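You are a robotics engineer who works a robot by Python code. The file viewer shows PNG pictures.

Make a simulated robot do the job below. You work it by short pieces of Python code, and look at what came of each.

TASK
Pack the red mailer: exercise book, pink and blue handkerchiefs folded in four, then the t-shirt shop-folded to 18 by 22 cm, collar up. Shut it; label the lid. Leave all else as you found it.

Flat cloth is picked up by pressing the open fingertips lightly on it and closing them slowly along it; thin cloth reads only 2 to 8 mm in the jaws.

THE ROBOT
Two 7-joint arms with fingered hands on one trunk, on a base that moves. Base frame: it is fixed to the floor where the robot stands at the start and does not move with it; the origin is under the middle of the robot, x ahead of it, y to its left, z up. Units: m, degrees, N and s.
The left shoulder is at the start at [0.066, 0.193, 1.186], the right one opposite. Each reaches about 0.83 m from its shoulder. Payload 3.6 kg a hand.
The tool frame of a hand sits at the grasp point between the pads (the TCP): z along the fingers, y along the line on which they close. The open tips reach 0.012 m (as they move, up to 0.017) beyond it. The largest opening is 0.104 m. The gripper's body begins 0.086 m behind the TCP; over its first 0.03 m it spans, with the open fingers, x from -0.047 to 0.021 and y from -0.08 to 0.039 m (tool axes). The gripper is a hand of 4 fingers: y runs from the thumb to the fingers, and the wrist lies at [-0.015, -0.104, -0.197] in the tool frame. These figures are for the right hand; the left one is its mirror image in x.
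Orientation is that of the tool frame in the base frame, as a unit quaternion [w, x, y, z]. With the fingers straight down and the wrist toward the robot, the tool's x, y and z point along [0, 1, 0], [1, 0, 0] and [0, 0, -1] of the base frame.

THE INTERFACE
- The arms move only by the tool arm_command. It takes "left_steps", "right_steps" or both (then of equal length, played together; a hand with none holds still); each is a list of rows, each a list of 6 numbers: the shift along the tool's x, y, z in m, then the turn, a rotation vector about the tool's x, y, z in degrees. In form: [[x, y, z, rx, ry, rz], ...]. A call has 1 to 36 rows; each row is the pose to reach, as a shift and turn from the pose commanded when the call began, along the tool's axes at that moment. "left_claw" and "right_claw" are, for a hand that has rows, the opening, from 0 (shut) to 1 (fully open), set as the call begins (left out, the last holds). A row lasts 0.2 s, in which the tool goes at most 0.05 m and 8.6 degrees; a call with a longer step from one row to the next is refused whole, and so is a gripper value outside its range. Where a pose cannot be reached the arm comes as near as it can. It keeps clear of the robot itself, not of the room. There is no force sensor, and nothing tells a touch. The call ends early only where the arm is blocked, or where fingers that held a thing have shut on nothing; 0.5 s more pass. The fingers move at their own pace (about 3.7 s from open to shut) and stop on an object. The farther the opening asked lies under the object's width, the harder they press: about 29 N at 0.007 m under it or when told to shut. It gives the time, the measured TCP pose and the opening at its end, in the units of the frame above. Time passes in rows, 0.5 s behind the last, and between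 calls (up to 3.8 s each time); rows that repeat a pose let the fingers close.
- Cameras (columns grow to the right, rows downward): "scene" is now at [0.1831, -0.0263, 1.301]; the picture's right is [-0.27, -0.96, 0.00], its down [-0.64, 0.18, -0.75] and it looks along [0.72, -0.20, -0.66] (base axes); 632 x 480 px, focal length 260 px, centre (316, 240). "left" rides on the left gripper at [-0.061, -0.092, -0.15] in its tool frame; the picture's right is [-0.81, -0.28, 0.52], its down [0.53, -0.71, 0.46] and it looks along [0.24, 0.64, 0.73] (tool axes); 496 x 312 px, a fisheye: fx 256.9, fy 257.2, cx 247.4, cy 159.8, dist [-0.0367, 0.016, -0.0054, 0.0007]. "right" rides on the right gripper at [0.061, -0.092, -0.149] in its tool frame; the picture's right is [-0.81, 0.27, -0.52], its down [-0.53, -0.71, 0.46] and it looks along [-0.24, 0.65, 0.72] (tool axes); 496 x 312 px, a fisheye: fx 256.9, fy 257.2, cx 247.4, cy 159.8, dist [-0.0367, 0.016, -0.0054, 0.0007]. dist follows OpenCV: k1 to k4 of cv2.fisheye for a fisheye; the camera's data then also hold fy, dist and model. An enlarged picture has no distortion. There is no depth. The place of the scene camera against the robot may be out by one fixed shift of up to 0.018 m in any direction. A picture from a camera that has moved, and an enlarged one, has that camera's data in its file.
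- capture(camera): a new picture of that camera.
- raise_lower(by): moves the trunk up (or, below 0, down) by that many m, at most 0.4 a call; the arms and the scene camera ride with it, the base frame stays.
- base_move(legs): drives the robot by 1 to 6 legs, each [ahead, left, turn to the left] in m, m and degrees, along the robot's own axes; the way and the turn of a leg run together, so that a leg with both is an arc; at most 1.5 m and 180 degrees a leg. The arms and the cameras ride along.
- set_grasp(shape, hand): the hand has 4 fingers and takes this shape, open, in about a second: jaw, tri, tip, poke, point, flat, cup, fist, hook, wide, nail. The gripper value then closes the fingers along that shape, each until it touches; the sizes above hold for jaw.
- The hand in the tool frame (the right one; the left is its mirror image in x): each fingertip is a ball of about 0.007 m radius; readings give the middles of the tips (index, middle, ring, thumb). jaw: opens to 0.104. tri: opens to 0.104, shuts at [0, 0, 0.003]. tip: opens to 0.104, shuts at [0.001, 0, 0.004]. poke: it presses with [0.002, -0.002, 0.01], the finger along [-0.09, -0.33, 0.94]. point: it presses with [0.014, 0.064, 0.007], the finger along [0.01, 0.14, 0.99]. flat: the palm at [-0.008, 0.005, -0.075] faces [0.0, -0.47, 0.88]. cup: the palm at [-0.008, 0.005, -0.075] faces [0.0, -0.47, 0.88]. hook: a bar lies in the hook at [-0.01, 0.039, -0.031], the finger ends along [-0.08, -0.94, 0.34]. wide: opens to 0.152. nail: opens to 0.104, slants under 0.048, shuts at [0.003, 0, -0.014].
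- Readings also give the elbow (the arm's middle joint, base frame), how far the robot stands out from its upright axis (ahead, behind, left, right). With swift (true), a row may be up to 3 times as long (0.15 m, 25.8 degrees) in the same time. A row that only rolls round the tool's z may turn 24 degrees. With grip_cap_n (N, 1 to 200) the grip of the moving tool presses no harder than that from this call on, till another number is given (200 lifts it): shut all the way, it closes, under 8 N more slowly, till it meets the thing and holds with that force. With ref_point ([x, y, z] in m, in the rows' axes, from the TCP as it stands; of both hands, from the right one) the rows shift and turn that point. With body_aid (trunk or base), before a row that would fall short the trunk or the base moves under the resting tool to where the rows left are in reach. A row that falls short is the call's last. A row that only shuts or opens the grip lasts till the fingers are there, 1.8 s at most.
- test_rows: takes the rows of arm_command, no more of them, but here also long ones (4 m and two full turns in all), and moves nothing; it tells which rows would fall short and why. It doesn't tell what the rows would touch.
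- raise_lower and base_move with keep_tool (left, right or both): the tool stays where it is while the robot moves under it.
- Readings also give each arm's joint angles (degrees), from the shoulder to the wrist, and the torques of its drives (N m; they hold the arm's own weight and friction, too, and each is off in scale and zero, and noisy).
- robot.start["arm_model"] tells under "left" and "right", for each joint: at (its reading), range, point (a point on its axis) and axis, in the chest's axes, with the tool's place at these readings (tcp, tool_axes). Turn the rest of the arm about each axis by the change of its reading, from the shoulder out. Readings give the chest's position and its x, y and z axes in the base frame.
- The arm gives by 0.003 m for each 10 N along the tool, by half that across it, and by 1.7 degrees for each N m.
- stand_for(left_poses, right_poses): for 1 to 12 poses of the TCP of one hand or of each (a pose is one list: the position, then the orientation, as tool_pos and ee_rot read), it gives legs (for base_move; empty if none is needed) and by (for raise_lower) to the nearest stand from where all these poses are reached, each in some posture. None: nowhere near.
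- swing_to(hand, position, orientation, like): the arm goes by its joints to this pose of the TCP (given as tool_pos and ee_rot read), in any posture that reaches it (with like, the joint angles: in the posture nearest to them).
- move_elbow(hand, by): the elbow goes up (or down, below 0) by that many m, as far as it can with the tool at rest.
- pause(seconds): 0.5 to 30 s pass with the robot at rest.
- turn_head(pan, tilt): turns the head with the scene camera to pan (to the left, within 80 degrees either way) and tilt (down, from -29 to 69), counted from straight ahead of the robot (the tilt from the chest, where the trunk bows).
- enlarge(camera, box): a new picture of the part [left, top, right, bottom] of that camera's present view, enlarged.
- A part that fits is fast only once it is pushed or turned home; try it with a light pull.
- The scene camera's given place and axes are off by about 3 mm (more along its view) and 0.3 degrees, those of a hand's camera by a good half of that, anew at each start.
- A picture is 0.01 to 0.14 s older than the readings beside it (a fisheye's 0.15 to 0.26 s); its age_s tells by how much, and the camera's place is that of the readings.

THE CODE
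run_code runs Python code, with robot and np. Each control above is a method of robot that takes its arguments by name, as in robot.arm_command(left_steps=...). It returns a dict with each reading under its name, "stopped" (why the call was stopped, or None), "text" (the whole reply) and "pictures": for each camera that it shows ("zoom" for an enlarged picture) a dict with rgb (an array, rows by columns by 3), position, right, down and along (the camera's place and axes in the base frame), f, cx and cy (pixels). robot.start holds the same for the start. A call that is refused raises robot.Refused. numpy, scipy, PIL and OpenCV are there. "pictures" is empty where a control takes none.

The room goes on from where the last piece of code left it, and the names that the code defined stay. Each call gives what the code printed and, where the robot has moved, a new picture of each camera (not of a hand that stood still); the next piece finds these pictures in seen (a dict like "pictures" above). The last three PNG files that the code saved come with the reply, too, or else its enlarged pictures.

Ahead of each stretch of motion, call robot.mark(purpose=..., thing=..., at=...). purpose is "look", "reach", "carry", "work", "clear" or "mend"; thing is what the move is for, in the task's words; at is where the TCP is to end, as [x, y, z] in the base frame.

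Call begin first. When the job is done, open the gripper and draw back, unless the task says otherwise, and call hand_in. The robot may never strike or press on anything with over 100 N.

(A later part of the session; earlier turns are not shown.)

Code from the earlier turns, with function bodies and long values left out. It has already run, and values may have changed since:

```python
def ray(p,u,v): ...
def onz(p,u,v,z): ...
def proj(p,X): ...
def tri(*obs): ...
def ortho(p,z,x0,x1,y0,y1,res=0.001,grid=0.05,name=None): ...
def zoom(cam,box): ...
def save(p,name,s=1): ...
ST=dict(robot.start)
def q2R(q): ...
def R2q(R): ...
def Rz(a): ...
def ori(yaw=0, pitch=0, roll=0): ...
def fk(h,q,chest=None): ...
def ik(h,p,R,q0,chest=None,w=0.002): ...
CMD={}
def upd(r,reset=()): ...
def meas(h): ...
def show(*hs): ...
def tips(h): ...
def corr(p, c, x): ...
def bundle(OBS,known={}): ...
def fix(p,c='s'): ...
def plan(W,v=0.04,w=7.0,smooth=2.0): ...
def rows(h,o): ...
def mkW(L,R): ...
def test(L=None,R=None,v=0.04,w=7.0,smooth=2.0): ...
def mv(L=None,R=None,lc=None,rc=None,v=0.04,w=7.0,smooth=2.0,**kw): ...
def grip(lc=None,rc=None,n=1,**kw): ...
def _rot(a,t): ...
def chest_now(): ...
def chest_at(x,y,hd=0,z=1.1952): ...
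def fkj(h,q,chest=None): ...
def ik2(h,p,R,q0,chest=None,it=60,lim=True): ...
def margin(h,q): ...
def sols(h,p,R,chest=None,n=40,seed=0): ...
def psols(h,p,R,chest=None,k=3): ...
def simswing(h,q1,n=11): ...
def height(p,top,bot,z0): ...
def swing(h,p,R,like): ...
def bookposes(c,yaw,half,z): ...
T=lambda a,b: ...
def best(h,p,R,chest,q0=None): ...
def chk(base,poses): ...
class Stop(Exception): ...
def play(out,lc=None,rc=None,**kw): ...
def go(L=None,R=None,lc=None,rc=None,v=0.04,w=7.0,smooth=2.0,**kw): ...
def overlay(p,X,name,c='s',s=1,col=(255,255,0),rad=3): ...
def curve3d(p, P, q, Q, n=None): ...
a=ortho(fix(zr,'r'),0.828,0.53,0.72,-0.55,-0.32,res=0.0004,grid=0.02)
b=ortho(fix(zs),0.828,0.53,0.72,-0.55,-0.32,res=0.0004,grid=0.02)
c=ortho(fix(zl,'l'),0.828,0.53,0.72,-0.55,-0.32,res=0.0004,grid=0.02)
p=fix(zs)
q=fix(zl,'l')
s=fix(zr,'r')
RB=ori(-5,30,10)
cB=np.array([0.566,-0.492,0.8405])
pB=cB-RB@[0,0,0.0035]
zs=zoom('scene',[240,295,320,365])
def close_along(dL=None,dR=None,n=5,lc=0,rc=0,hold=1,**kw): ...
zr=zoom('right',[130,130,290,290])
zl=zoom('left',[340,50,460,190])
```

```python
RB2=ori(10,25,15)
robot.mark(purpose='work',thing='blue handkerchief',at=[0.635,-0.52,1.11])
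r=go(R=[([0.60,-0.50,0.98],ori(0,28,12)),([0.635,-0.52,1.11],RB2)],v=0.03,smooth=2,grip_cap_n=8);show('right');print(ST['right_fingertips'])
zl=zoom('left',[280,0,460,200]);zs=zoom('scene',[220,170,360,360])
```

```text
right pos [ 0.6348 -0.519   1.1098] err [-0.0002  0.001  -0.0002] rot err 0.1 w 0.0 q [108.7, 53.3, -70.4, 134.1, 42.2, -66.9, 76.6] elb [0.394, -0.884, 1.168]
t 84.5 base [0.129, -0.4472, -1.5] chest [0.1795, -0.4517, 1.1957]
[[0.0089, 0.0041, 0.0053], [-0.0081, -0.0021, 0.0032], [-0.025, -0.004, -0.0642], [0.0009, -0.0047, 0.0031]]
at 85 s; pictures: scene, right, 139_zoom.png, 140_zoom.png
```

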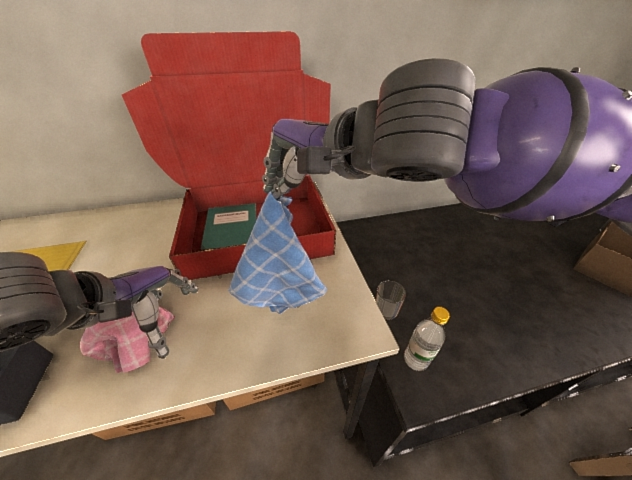

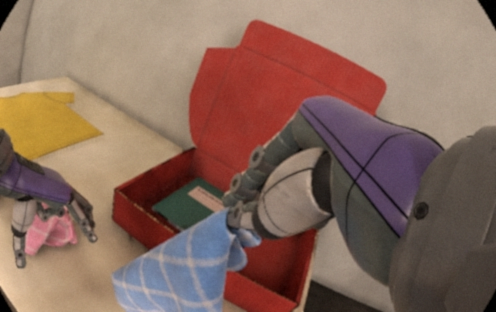

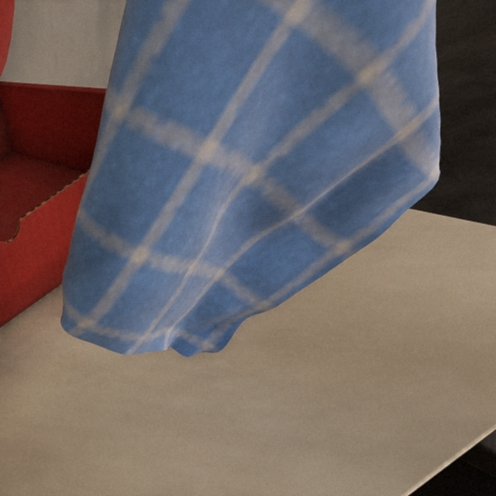

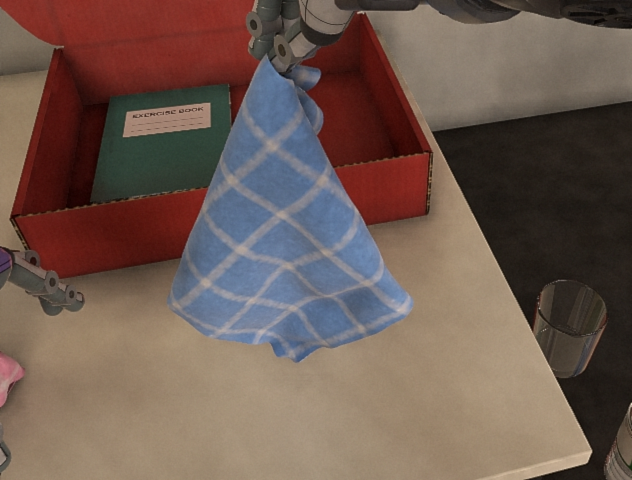

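```python
zr=zoom('right',[100,200,290,312]);zl2_=zoom('left',[240,0,400,110]);zs2_=zoom('scene',[225,255,335,325])
p=fix(zs);q=fix(zl,'l')
print('left edge',tri((p,170,302),(q,64,325)),'right edge',tri((p,412,305),(q,440,176)),'bottom',tri((p,295,361),(q,188,357)))
```

```text
left edge (array([ 0.629 , -0.4189,  0.9281]), [0.0018, 0.0018]) right edge (array([ 0.5711, -0.5826,  0.9246]), [0.004, 0.004]) bottom (array([ 0.6144, -0.4992,  0.8387]), [0.0015, 0.0015])
at 89 s; pictures: 142_zoom.png, 143_zoom.png, 144_zoom.png
```

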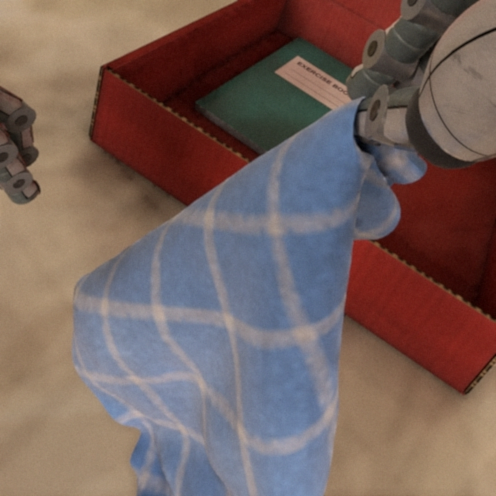

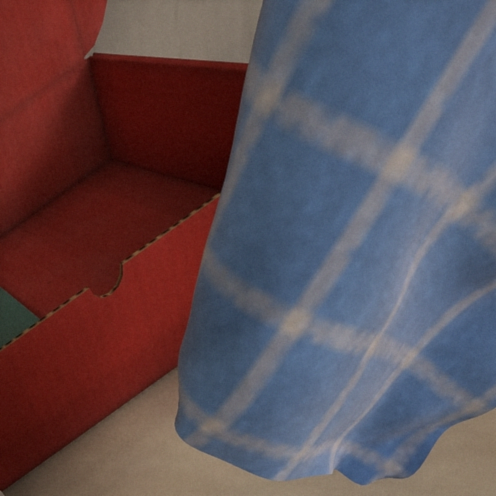

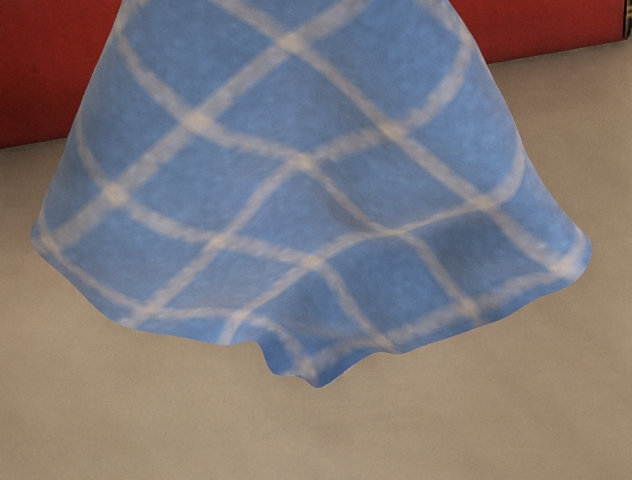

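```python
RB3=ori(110,25,10)
robot.mark(purpose='work',thing='blue handkerchief',at=[0.62,-0.54,1.115])
r=go(R=[([0.62,-0.54,1.115],RB3)],w=6.5,smooth=2);show('right');print(ST['right_fingertips'])
zl=zoom('left',[320,0,496,200]);zs=zoom('scene',[230,180,360,340])
```

```text
right pos [ 0.6201 -0.5391  1.1146] err [ 0.0001  0.0009 -0.0004] rot err 0.1 w 0.0 q [108.0, 30.8, -60.9, 64.5, 136.3, -99.8, -63.7] elb [0.469, -0.79, 1.161]
t 92.8 base [0.129, -0.4472, -1.5] chest [0.1793, -0.4514, 1.1968]
[[0.0091, 0.0045, 0.0049], [-0.0081, -0.0021, 0.0032], [-0.025, -0.004, -0.0642], [0.0009, -0.0047, 0.0031]]
at 93 s; pictures: scene, right, 147_zoom.png, 148_zoom.png
```

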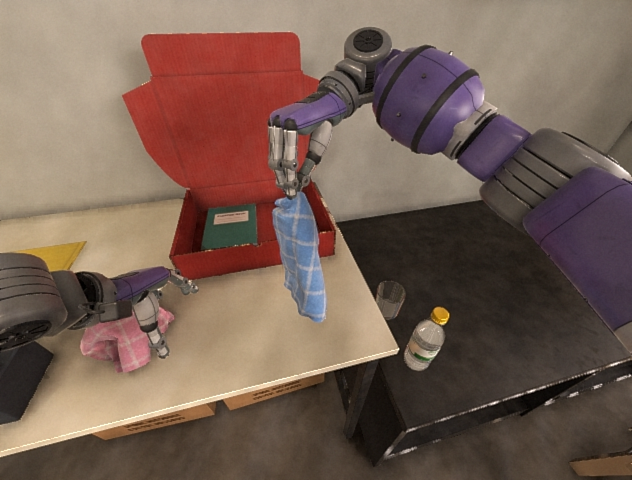

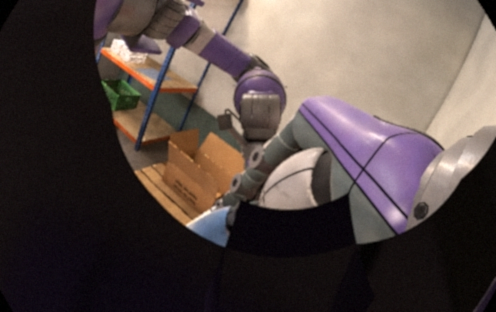

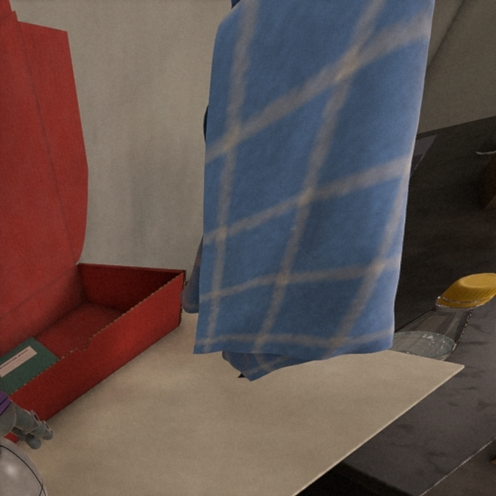

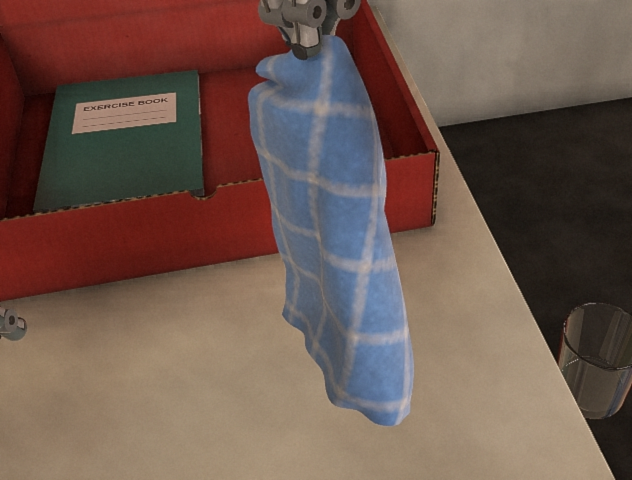

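```python
p=fix(zs);q=fix(zl,'l')
print('corner',tri((p,283,316),(q,193,353)))
print('near fold bottom',tri((p,395,424),(q,393,348)))
for a,b in[((355,340),(360,340)),((352,337),(347,280)),((362,262),(345,68)),((328,385),(345,340)),((322,310),(283,283)),((318,242),(308,197)),((325,350),(262,338))]: print(a,b,tri((p,*a),(q,*b)))
print('bottom hem');curve3d(q,[(193,353),(230,352),(280,355),(330,355),(370,352)],p,[(283,316),(303,333),(308,352),(322,372),(328,400),(360,412),(385,425)])
print('free edge');curve3d(q,[(197,320),(202,260),(205,200),(210,100)],p,[(283,316),(287,295),(285,265),(272,225),(268,195),(252,135),(249,95)])
zl3_=zoom('left',[380,60,470,150]);zs3_=zoom('scene',[270,260,335,325])
```

```text
corner (array([ 0.621 , -0.5116,  0.9154]), [0.0011, 0.0011])
near fold bottom (array([ 0.5195, -0.5532,  0.9256]), [0.0007, 0.0007])
(355, 340) (360, 340) (array([ 0.5433, -0.5365,  0.9507]), [0.0159, 0.0159])
(352, 337) (347, 280) (array([ 0.5537, -0.5394,  0.9679]), [0.0015, 0.0015])
(362, 262) (345, 68) (array([ 0.5747, -0.5409,  1.0335]), [0.0239, 0.0239])
(328, 385) (345, 340) (array([ 0.5374, -0.5212,  0.9482]), [0.0021, 0.0021])
(322, 310) (283, 283) (array([ 0.5778, -0.5285,  0.9691]), [0.0034, 0.0034])
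(318, 242) (308, 197) (array([ 0.5856, -0.5307,  1.0105]), [0.0007, 0.0007])
(325, 350) (262, 338) (array([ 0.5777, -0.5288,  0.9307]), [0.002, 0.002])
bottom hem
(193, 353) [ 0.621  -0.5116  0.9154] 0.0011
(230, 352) [ 0.5942 -0.5198  0.9207] 0.0001
(280, 355) [ 0.5617 -0.5234  0.9258] 0.0
(330, 355) [ 0.5379 -0.5253  0.9326] 0.0
(370, 352) [ 0.5253 -0.5438  0.9265] 0.0
free edge
(197, 320) [ 0.6268 -0.517   0.945 ] 0.0
(202, 260) [ 0.6273 -0.5126  0.9917] 0.0001
(205, 200) [ 0.6303 -0.5114  1.0233] 0.0001
(210, 100) [ 0.6334 -0.5092  1.0597] 0.0001
at 95 s; pictures: 150_zoom.png, 151_zoom.png
```

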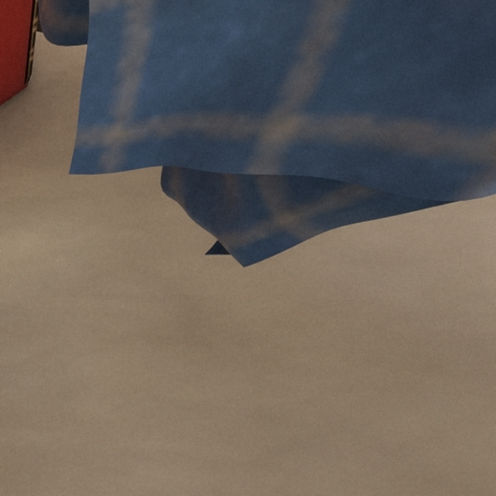

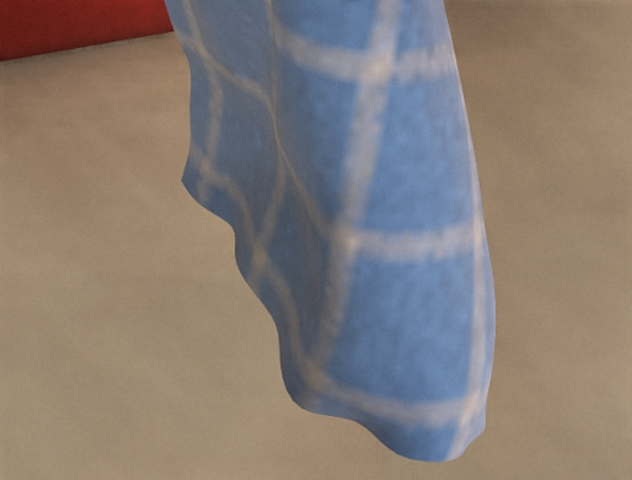

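```python
RA=ori(-68,12,-48);cA=np.array([0.606,-0.518,0.936]);pA=cA-RA@[0,0,0.0035]
print(RA,'wrist',pA+RA@[0.015,-0.104,-0.197],'cam',pA+RA@[-0.061,-0.092,-0.15])
pre=pA+np.array([0.048,0.016,0.008])
chk(None,[('left',pA,RA),('left',pre,RA)])
robot.mark(purpose='reach',thing='blue handkerchief',at=[float(a) for a in pA])
r=go(L=[([0.665,-0.42,0.945],ori(-55,10,-38)),(pre,RA)],lc=0.3,v=[0.012,0.018],w=5,grip_cap_n=10);show('left');print(tips('left'))
zl=zoom('left',[190,110,370,290]);zs=zoom('scene',[240,240,350,335])
```

```text
[[ 0.6783  0.3664 -0.6369]
 [ 0.1074 -0.9069 -0.4074]
 [-0.7269  0.2079 -0.6545]] wrist [ 0.7058 -0.3404  1.0347] cam [ 0.6287 -0.3786  1.0617]
   left [ 0.61 -0.52  0.94] ('m43', array([ 84.,  21., -60.,  67., 121., -72., -27.]))
   left [ 0.66 -0.5   0.95] ('m34', array([ 90.,  14., -59.,  47., 122., -81., -35.]))
left pos [ 0.6562 -0.5005  0.9466] err [-0.      0.0001  0.0003] rot err 0.2 w 0.0319 q [93.3, 16.0, -66.7, 47.4, 129.6, -78.5, -36.6] elb [0.491, -0.207, 1.075]
t 99.1 base [0.129, -0.4472, -1.5] chest [0.1796, -0.4516, 1.195]
[[ 0.6567 -0.5233  0.9546]
 [ 0.6674 -0.5207  0.9421]
 [ 0.7058 -0.469   0.963 ]
 [ 0.6459 -0.481   0.9402]]
at 99 s; pictures: scene, left, 154_zoom.png, 155_zoom.png
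```

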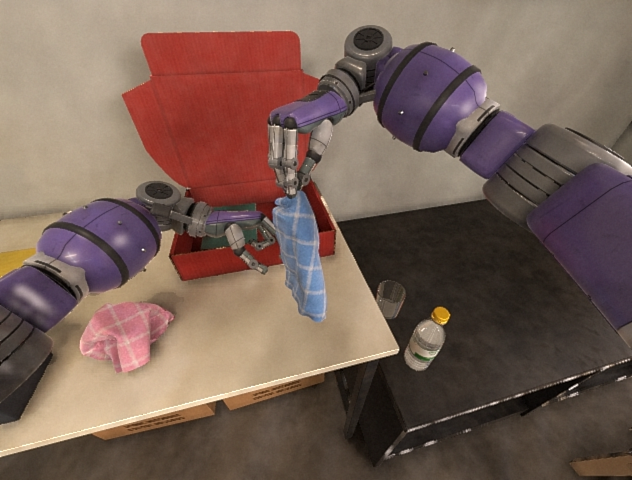

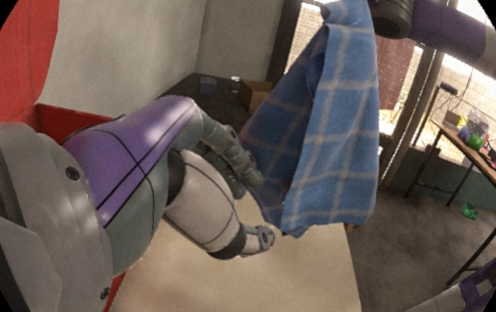

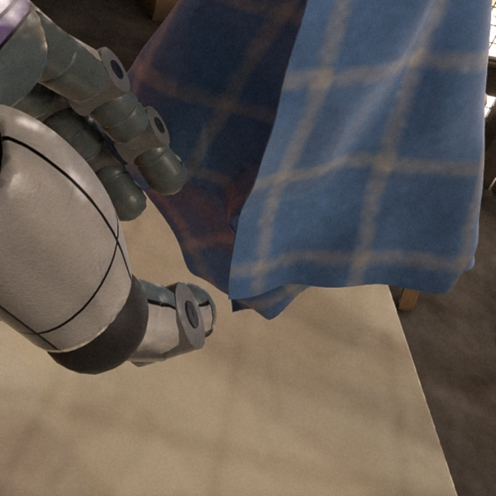

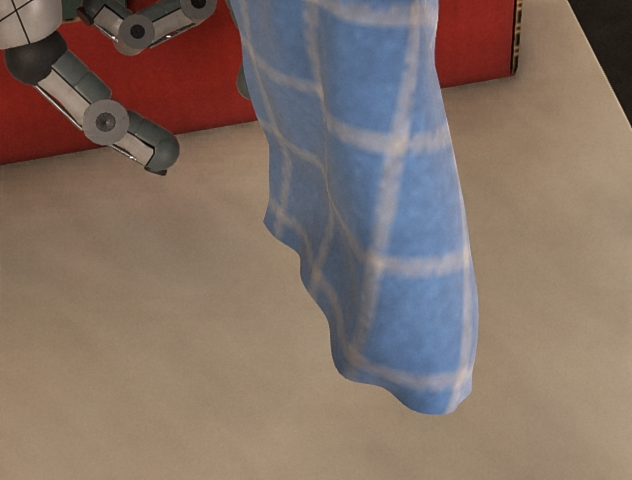

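```python
print(tri((fix(zs),264,222),(fix(zl,'l'),228,299)))
r=go(L=[(pA+[0.026,0.003,0.002],RA),(pA+[0,0.001,-0.001],RA)],v=0.016,smooth=1.5)
r=grip(lc=0,n=2);show('left');print(ST['left_fingertips'])
zl=zoom('left',[190,130,350,290]);zs=zoom('scene',[240,240,350,335])
```

```text
(array([ 0.6239, -0.5137,  0.9132]), [0.0005, 0.0005])
left pos [ 0.6083 -0.5155  0.9374] err [0.0001 0.0001 0.0001] rot err 0.2 w 0.0 q [88.8, 23.3, -69.4, 67.4, 128.9, -67.9, -29.9] elb [0.473, -0.168, 1.057]
t 103.0 base [0.129, -0.4472, -1.5] chest [0.1795, -0.4516, 1.1958]
[[-0.0085, 0.0037, 0.0042], [0.0092, 0.0023, 0.0051], [0.0255, -0.0065, -0.0625], [0.0011, -0.0108, 0.0044]]
at 103 s; pictures: scene, left, 160_zoom.png, 161_zoom.png
```

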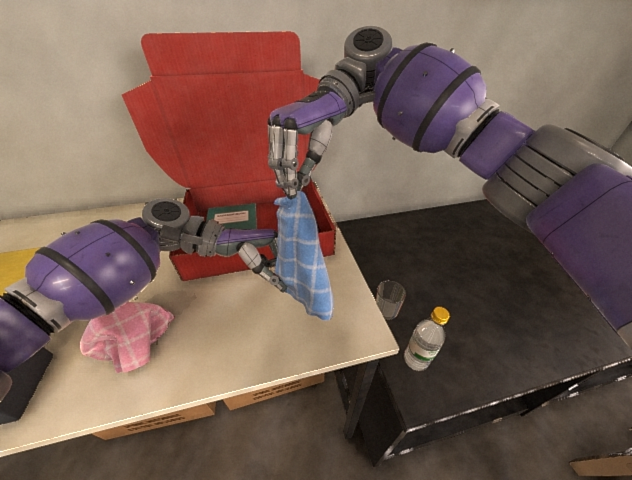

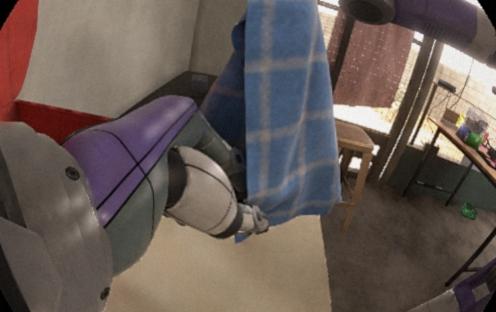

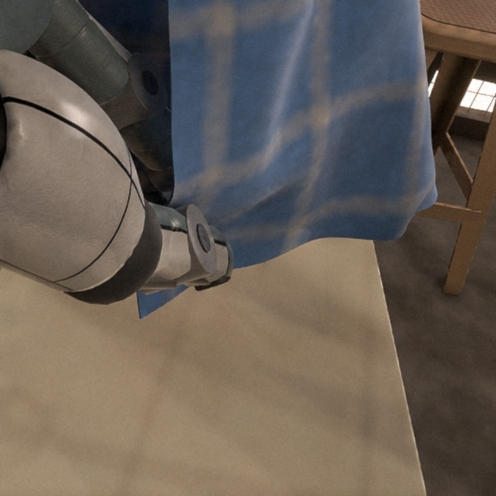

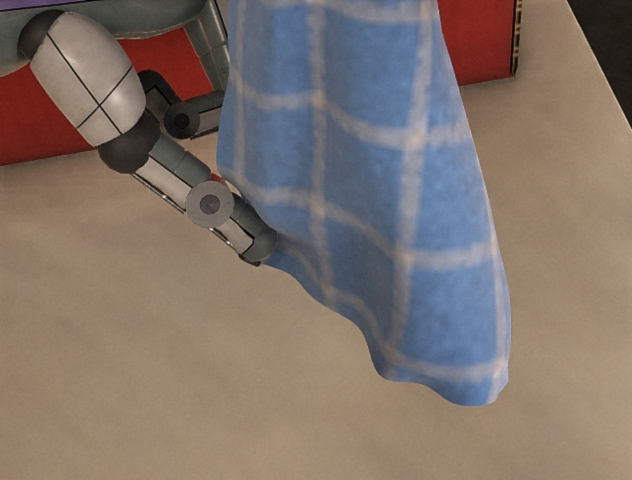

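```python
robot.mark(purpose='work',thing='blue handkerchief',at=[0.63,-0.43,1.065])
L=[([0.613,-0.465,0.965],ori(-55,12,-38)),([0.622,-0.44,1.015],ori(-38,14,-24)),([0.63,-0.43,1.065],ori(-20,15,-10))]
R=[([0.622,-0.555,1.105],ori(80,23,10)),([0.626,-0.585,1.09],ori(50,20,10)),([0.63,-0.60,1.065],ori(20,18,10))]
for a,b in zip(L,R):print(np.linalg.norm(np.array(a[0])-b[0]))
r=go(L=L,R=R,v=0.025,w=6.5);show();print(ST['left_fingertips'],ST['right_fingertips'])
zs=zoom('scene',[200,170,400,350])
```

```text
0.16667633305301627
0.16329727493133503
0.16999999999999998
left pos [ 0.6305 -0.43    1.0653] err [0.0005 0.     0.0003] rot err 0.1 w 0.0 q [114.2, 47.8, -79.6, 128.5, 50.5, -66.3, 71.1] elb [0.439, -0.054, 1.182]
right pos [ 0.6296 -0.5987  1.0644] err [-0.0004  0.0013 -0.0006] rot err 0.4 w 0.0 q [107.7, 68.6, -74.1, 129.4, 60.3, -50.3, 50.8] elb [0.325, -0.928, 1.173]
t 106.7 base [0.129, -0.4472, -1.5] chest [0.1796, -0.4517, 1.1953]
[[-0.0079, 0.0022, 0.0042], [0.0097, 0.0002, 0.0045], [0.0247, -0.0046, -0.0656], [0.0006, -0.0088, 0.0042]] [[0.0091, 0.0045, 0.0049], [-0.0081, -0.0021, 0.0032], [-0.025, -0.004, -0.0642], [0.0026, -0.0048, 0.004]]
at 107 s; pictures: scene, right, left, 165_zoom.png
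```

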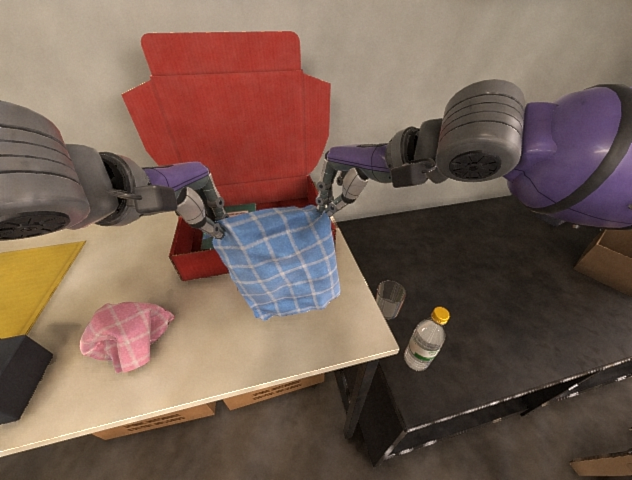

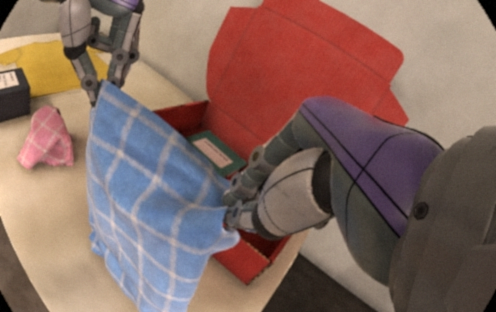

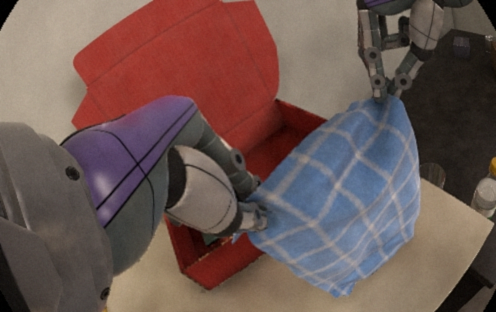

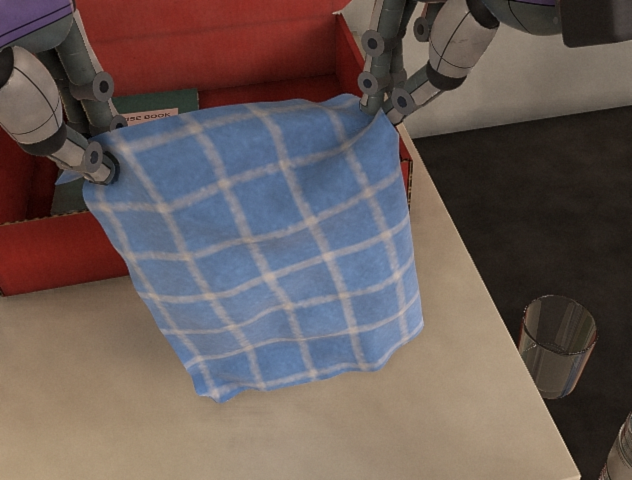

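```python
zs=zoom('scene',[210,195,350,325]);zl=zoom('left',[230,80,440,305]);zr=zoom('right',[70,70,260,312])
save(zs,'a.png',1.6);save(zl,'b.png',1.6);save(zr,'c.png',1.6)
```

```text
at 107 s; pictures: a.png, b.png, c.png
```

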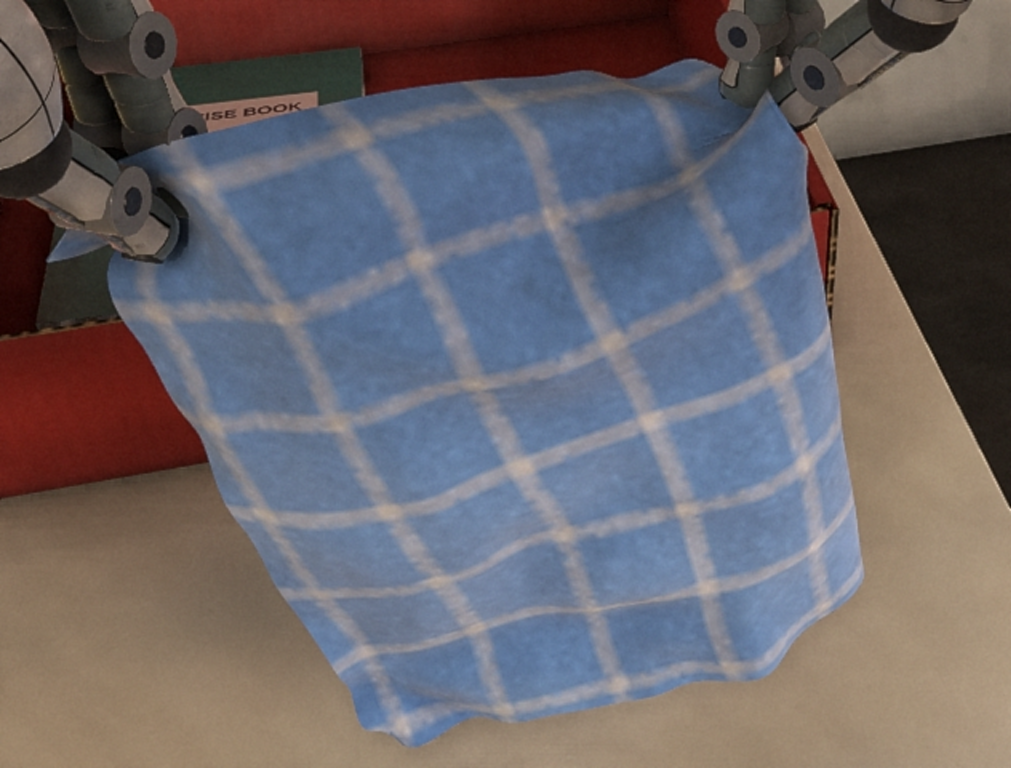

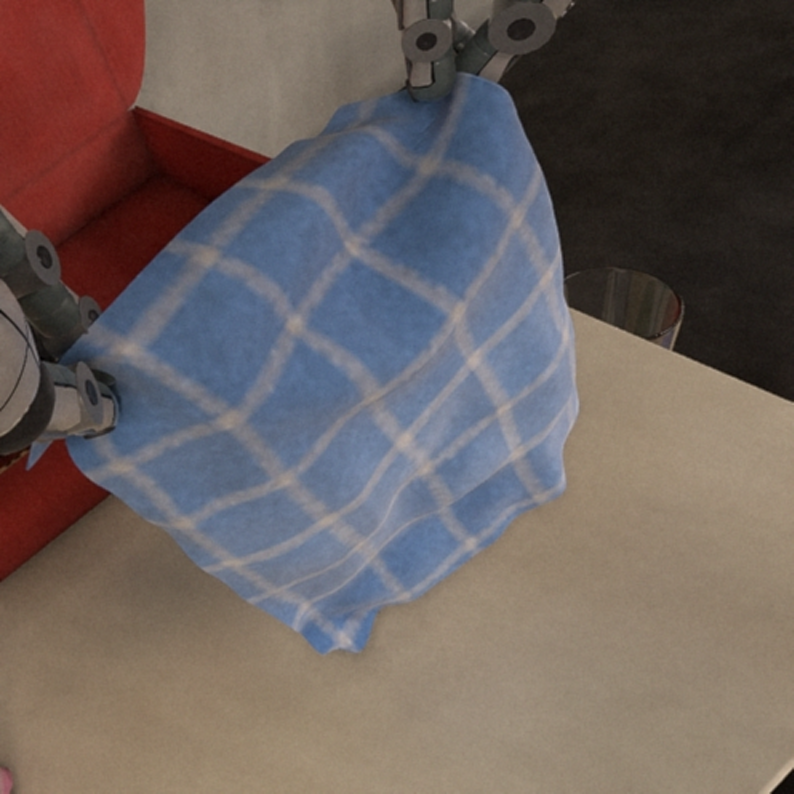

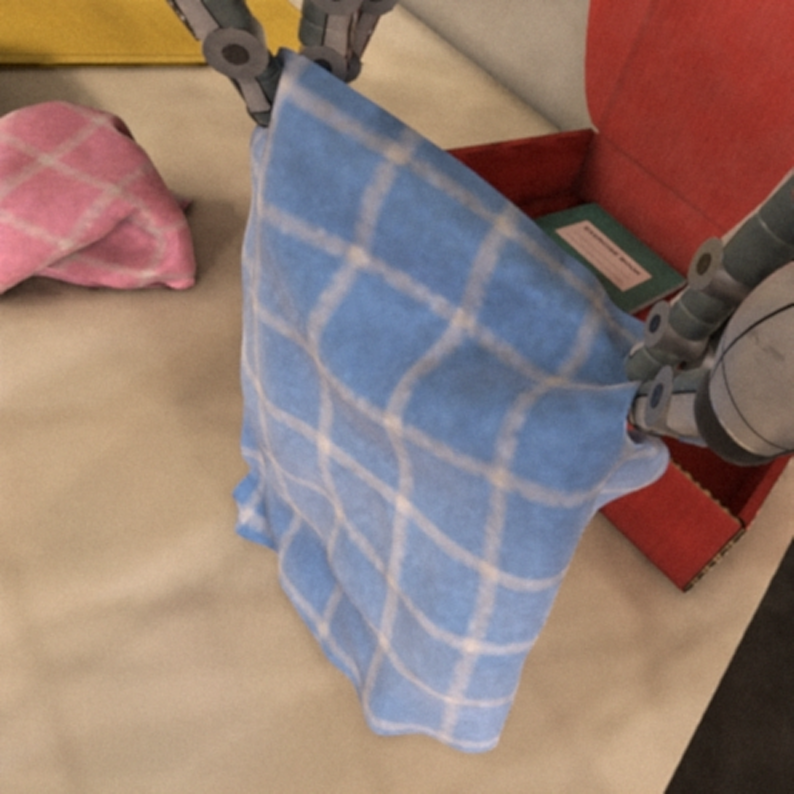

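```python
robot.mark(purpose='mend',thing='blue handkerchief',at=[0.62,-0.64,1.01])
r=go(L=[([0.63,-0.45,1.145],ori(-20,18,0))],R=[([0.62,-0.565,1.03],ori(20,10,20))],v=0.025)
r=grip(rc=0.35,n=3)
r=go(R=[([0.615,-0.60,1.055],ori(20,10,25)),([0.60,-0.66,1.02],ori(20,10,35))],v=0.02);show();print(ST['left_fingertips'])
zs=zoom('scene',[190,160,350,340]);zr=zoom('right',[0,0,260,260])
```

```text
left pos [ 0.6302 -0.4496  1.1445] err [ 0.0002  0.0004 -0.0005] rot err 0.4 w 0.0 q [125.9, 37.4, -77.1, 125.3, 55.6, -81.8, 70.6] elb [0.466, -0.099, 1.239]
right pos [ 0.5993 -0.6592  1.0199] err [-0.0007  0.0008 -0.0001] rot err 0.3 w 0.0369 q [93.0, 80.3, -71.0, 114.6, 114.7, -36.1, 5.7] elb [0.261, -0.949, 1.166]
t 112.6 base [0.129, -0.4472, -1.5] chest [0.1789, -0.4516, 1.198]
[[-0.0079, 0.0022, 0.0042], [0.0097, 0.0002, 0.0045], [0.0247, -0.0046, -0.0656], [0.0006, -0.0088, 0.0042]]
at 113 s; pictures: scene, right, left, 175_zoom.png, 176_zoom.png
```

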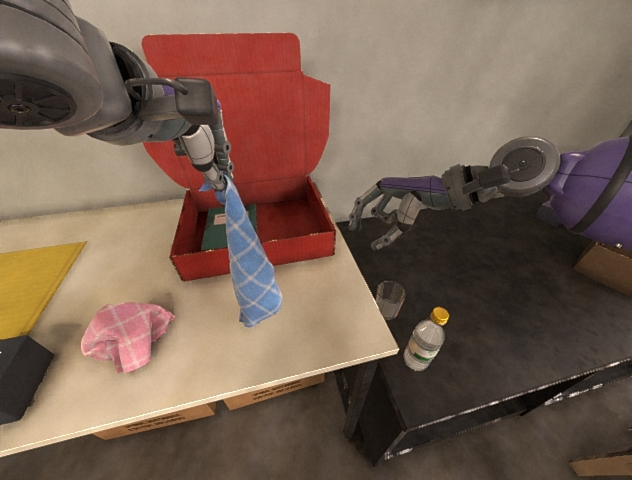

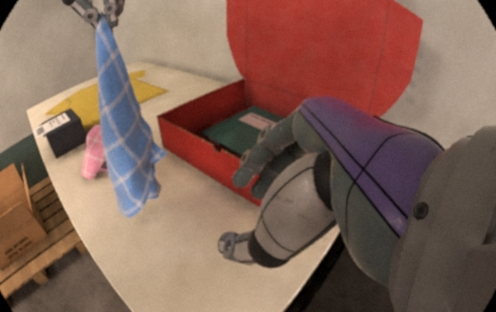

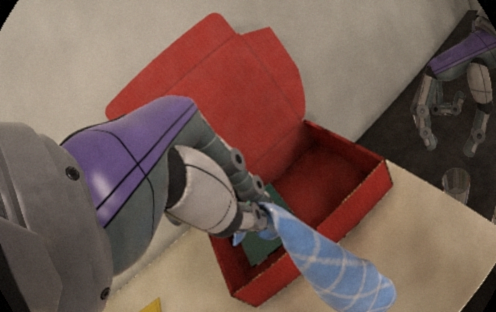

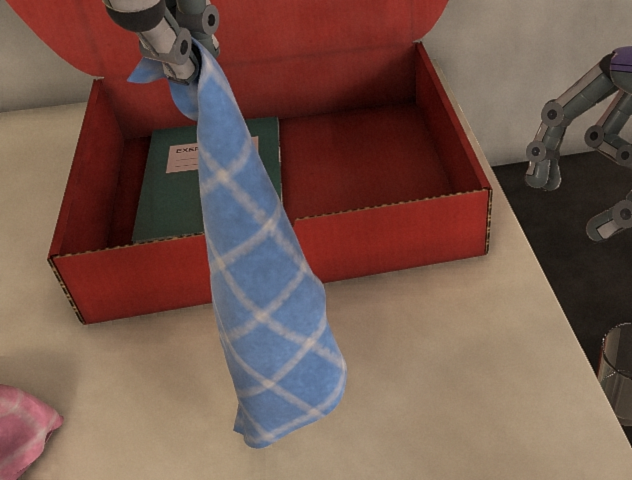

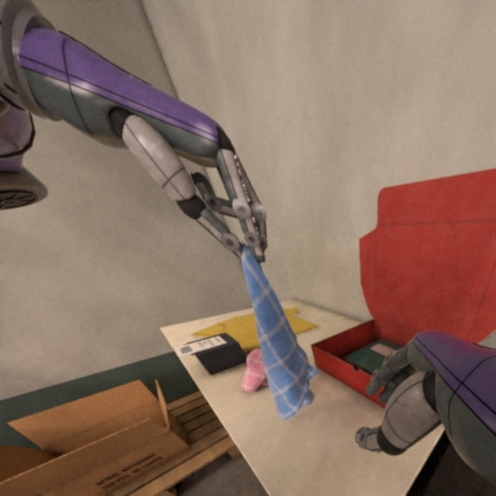

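```python
zr=zoom('right',[95,110,195,225]);zl=zoom('left',[300,230,420,312]);zs=zoom('scene',[215,240,305,335])
save(zr,'a.png',1.8);save(zl,'b.png',1.3);save(zs,'c.png',1.2)
```

```text
at 116 s; pictures: a.png, b.png, c.png
```

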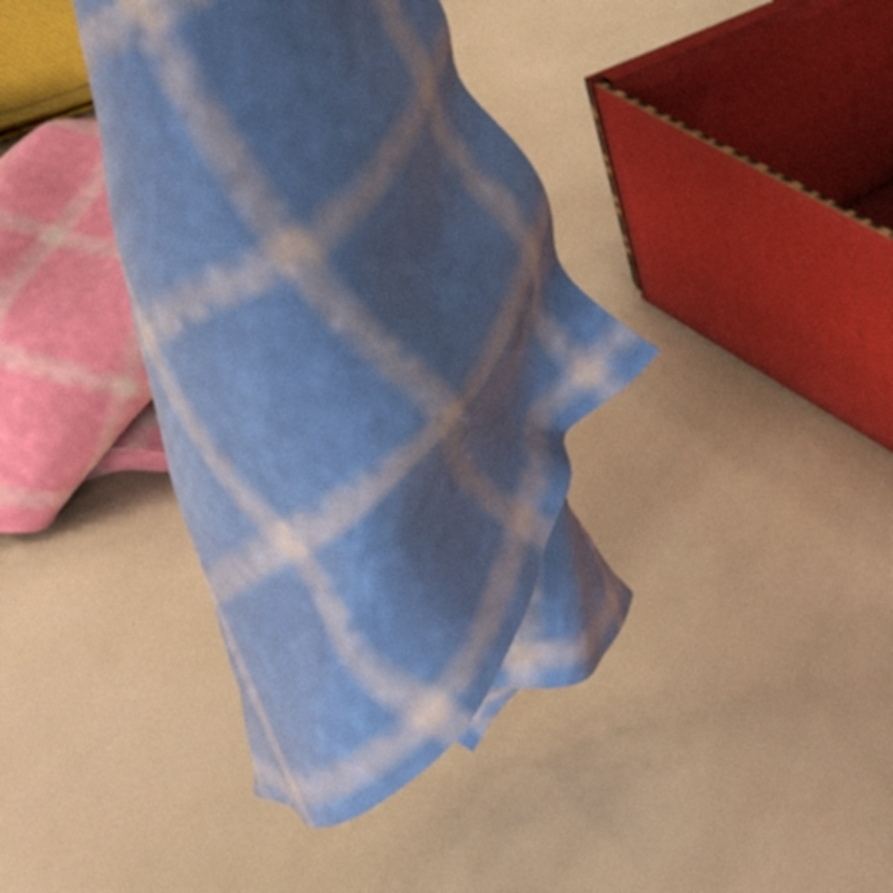

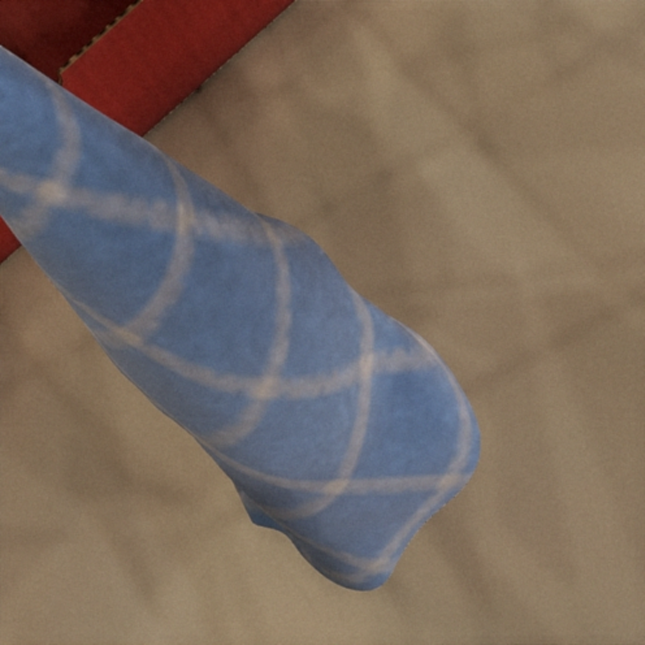

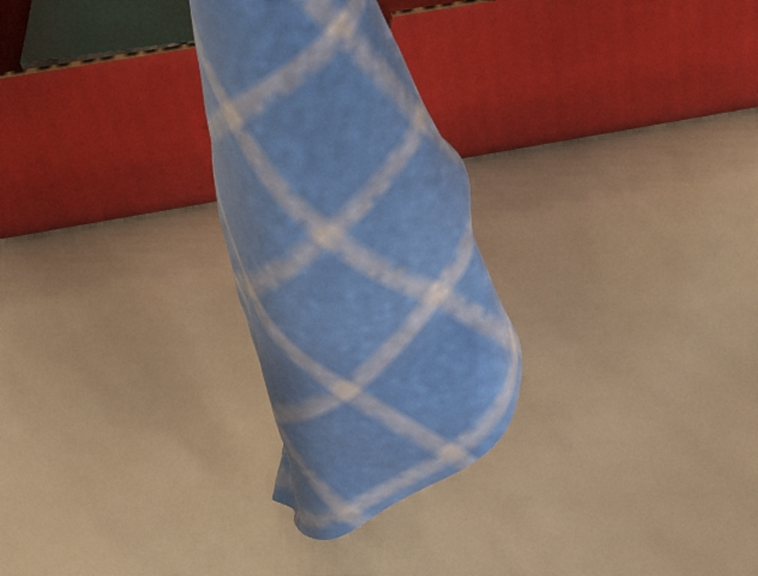

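```python
r=go(L=[([0.63,-0.45,1.145],ori(-85,18,0))],w=6);show('left')
zr=zoom('right',[85,110,195,235]);zs=zoom('scene',[205,235,315,335])
save(zr,'a.png',1.6);save(zs,'c.png',1.4)
```

```text
left pos [ 0.6298 -0.45    1.1446] err [-0.0002  0.     -0.0004] rot err 0.4 w 0.0 q [113.1, 40.4, -64.3, 96.3, 115.5, -64.2, -28.5] elb [0.462, -0.084, 1.184]
t 118.8 base [0.129, -0.4472, -1.5] chest [0.1795, -0.4516, 1.1957]
at 119 s; pictures: scene, left, a.png, c.png
```

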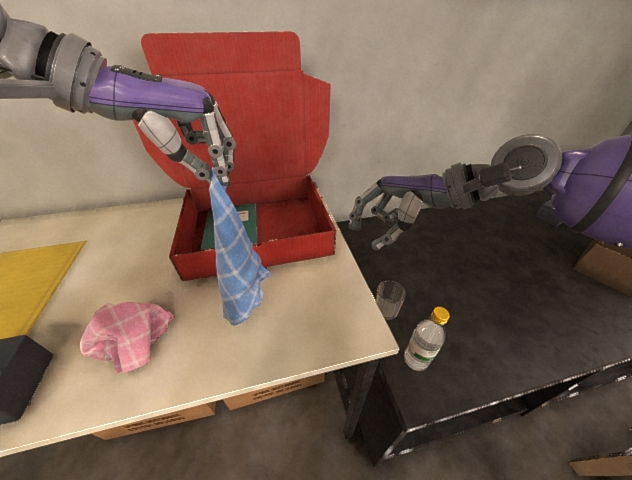

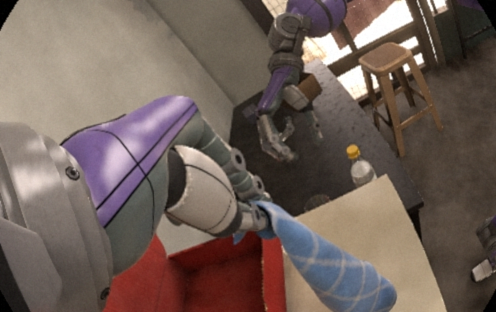

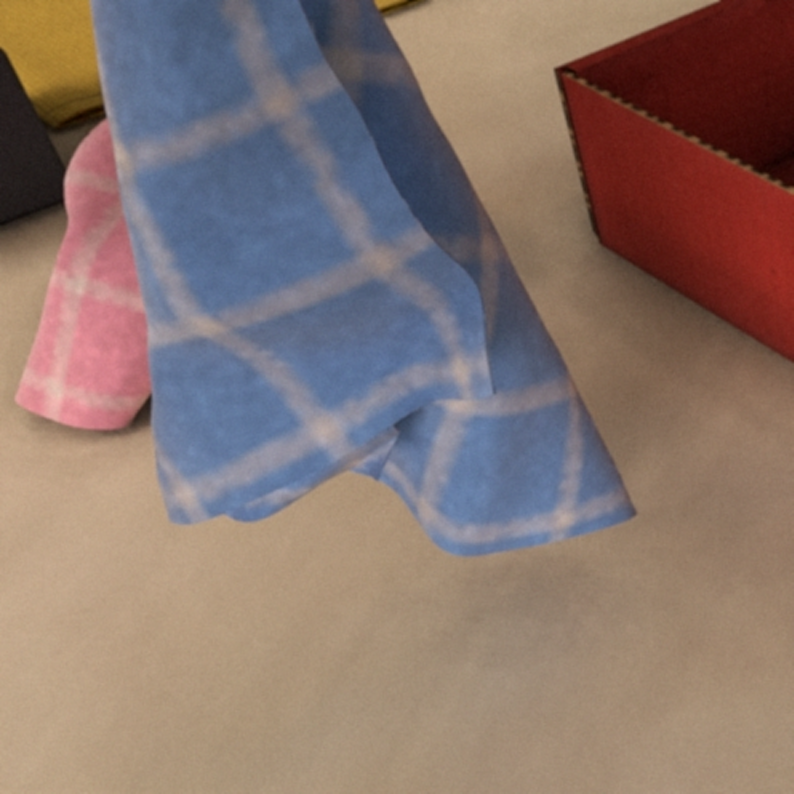

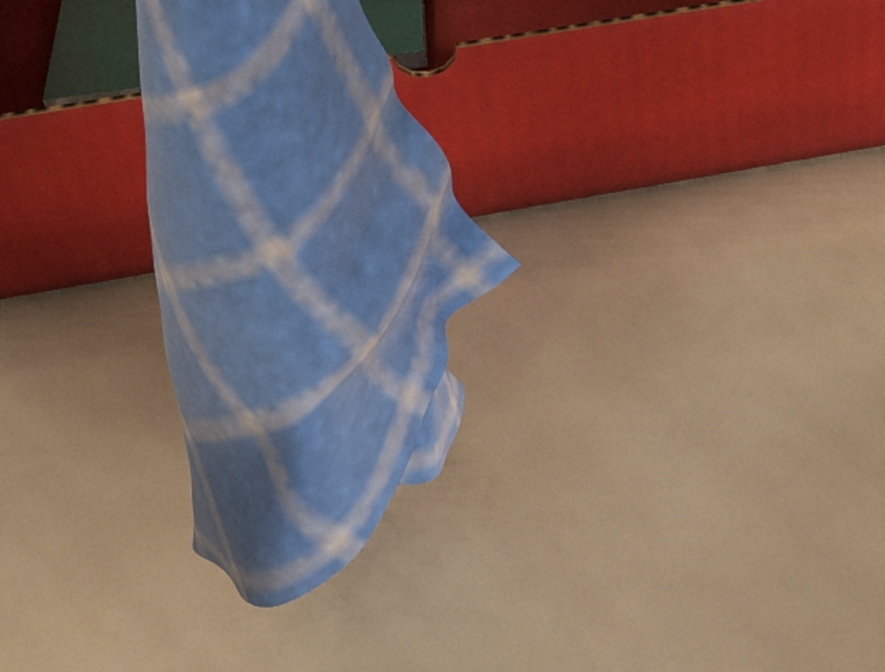

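```python
p=fix(zs);q=fix(zr,'r');T=lambda a,b:tri((p,a[0]/1.4,a[1]/1.4),(q,b[0]/1.6,b[1]/1.6))
print('corner',T((520,264),(493,395)));print('x0',T((467,279),(465,370)));print('x up',T((432,203),(380,257)));print('x side',T((412,398),(327,430)));print('x diag',T((368,352),(200,325)))
print('top hem');curve3d(q,np.array([(485,330),(475,280),(430,235),(370,130)])/1.6,p,np.array([(520,264),(480,228),(455,195),(447,160),(395,95),(360,0)])/1.4)
print('side hem');curve3d(p,np.array([(480,293),(450,320),(446,365),(420,440)])/1.4,q,np.array([(493,395),(440,400),(400,422),(330,465),(250,505),(180,523)])/1.6)
```

```text
corner (array([ 0.6165, -0.4921,  0.9541]), [0.0013, 0.0013])
x0 (array([ 0.6183, -0.4778,  0.9522]), [0.0005, 0.0005])
x up (array([ 0.6112, -0.4733,  0.9882]), [0.0016, 0.0016])
x side (array([ 0.5917, -0.4587,  0.9423]), [0.0006, 0.0006])
x diag (array([ 0.5789, -0.4524,  0.9786]), [0.0005, 0.0005])
top hem
(np.float64(303.125), np.float64(206.25)) [ 0.6221 -0.4847  0.9644] 0.0
(np.float64(296.875), np.float64(175.0)) [ 0.6258 -0.4798  0.9743] 0.0001
(np.float64(268.75), np.float64(146.875)) [ 0.6197 -0.4788  0.9897] 0.0
(np.float64(231.25), np.float64(81.25)) [ 0.6175 -0.4724  1.0148] 0.0001
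side hem
(np.float64(342.8571428571429), np.float64(209.2857142857143)) [ 0.6213 -0.4803  0.9429] 0.0
(np.float64(321.42857142857144), np.float64(228.57142857142858)) [ 0.6169 -0.4713  0.9402] 0.0
(np.float64(318.5714285714286), np.float64(260.7142857142857)) [ 0.602  -0.4682  0.9404] 0.0
(np.float64(300.0), np.float64(314.2857142857143)) [ 0.5867 -0.4583  0.9323] 0.0
at 119 s; pictures: none, as the robot has not moved
```

```python
RB=ori(42,8,55);cB=np.array([0.608,-0.4715,0.960]);pB=cB-RB@[0,0,0.0035]
robot.mark(purpose='reach',thing='blue handkerchief',at=[float(a) for a in pB])
r=go(R=[(pB+[0.028,-0.052,0.006],RB),(pB+[0.010,-0.017,0.001],RB),(pB,RB)],v=[0.035,0.018,0.012],w=6,smooth=1.5,grip_cap_n=10);show('right');print(tips('right'))
zr=zoom('right',[150,130,310,290]);zs=zoom('scene',[215,235,315,325])
```

```text
right pos [ 0.6096 -0.4728  0.9616] err [-0.0001  0.001  -0.0004] rot err 0.1 w 0.0369 q [87.8, 44.4, -73.1, 90.0, 133.5, -47.1, -13.5] elb [0.404, -0.848, 1.076]
t 121.9 base [0.129, -0.4472, -1.5] chest [0.1797, -0.4516, 1.1949]
[[ 0.6227 -0.4498  0.9692]
 [ 0.6298 -0.4567  0.9554]
 [ 0.6438 -0.5225  0.9717]
 [ 0.5883 -0.4877  0.9558]]
at 122 s; pictures: scene, right, 188_zoom.png, 189_zoom.png
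```

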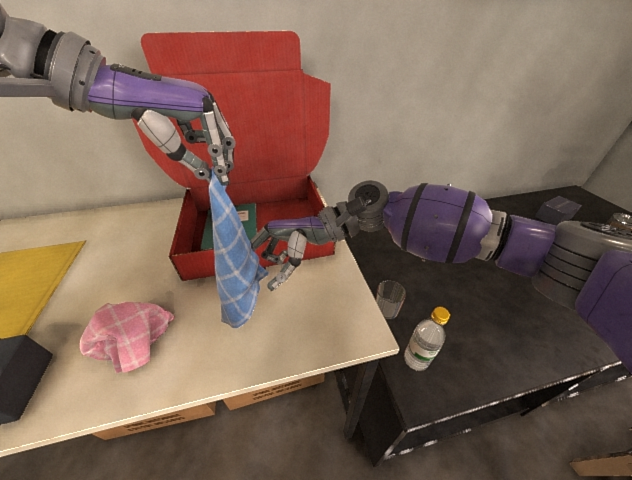

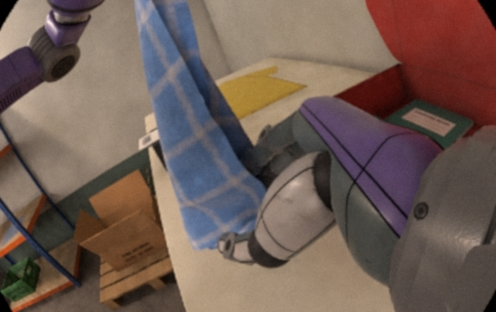

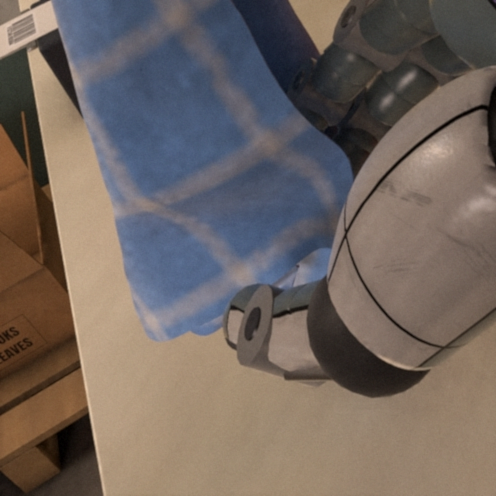

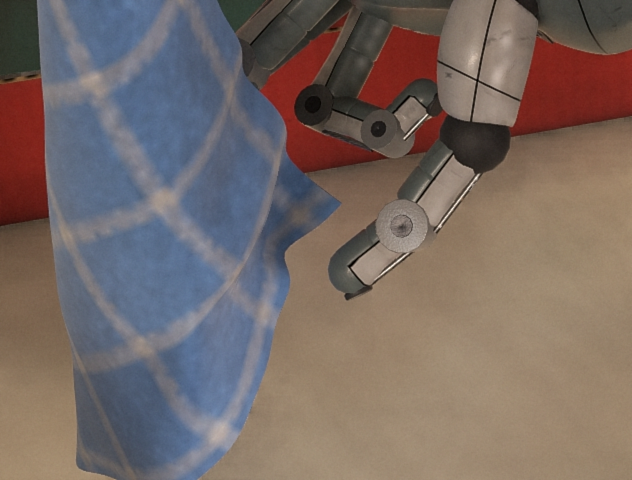

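```python
r=grip(rc=0,n=2);print(ST['right_fingertips'])
robot.mark(purpose='work',thing='blue handkerchief',at=[0.65,-0.595,1.10])
L=[([0.635,-0.435,1.135],ori(-65,18,-4)),([0.643,-0.41,1.12],ori(-42,17,-10)),([0.65,-0.40,1.10],ori(-20,15,-15))]
R=[([0.62,-0.525,0.98],ori(38,10,45)),([0.637,-0.58,1.04],ori(30,13,30)),([0.65,-0.595,1.10],ori(20,15,15))]
for a,b in zip(L,R):print(np.linalg.norm(np.array(a[0])-b[0]))
r=go(L=L,R=R,v=0.03,w=6.5);show();print(ST['left_fingertips'],ST['right_fingertips'])
zs=zoom('scene',[185,165,365,335]);save(zs,'a.png',1.5)
```

```text
[[0.0096, 0.0021, 0.0039], [-0.0089, 0.0032, 0.0051], [-0.0244, -0.0066, -0.0632], [-0.0002, -0.0079, 0.0038]]
0.17986105748604952
0.1879787222001469
0.19499999999999995
left pos [ 0.6505 -0.4003  1.1   ] err [ 0.0005 -0.0003  0.    ] rot err 0.2 w 0.0 q [116.8, 53.9, -77.1, 123.0, 63.0, -58.3, 61.6] elb [0.415, -0.03, 1.195]
right pos [ 0.6494 -0.5934  1.0999] err [-0.0006  0.0016 -0.0001] rot err 0.2 w 0.0 q [120.1, 65.1, -81.5, 120.1, 76.3, -48.9, 43.9] elb [0.342, -0.919, 1.202]
t 129.6 base [0.129, -0.4472, -1.5] chest [0.1793, -0.4516, 1.1964]
[[-0.008, 0.0016, 0.0034], [0.0103, 0.0005, 0.0044], [0.0247, -0.0046, -0.0656], [-0.0003, -0.008, 0.0042]] [[0.0096, 0.0021, 0.0039], [-0.0093, 0.001, 0.0044], [-0.0253, -0.0038, -0.0661], [-0.0002, -0.0079, 0.0038]]
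at 130 s; pictures: scene, right, left, a.png
```

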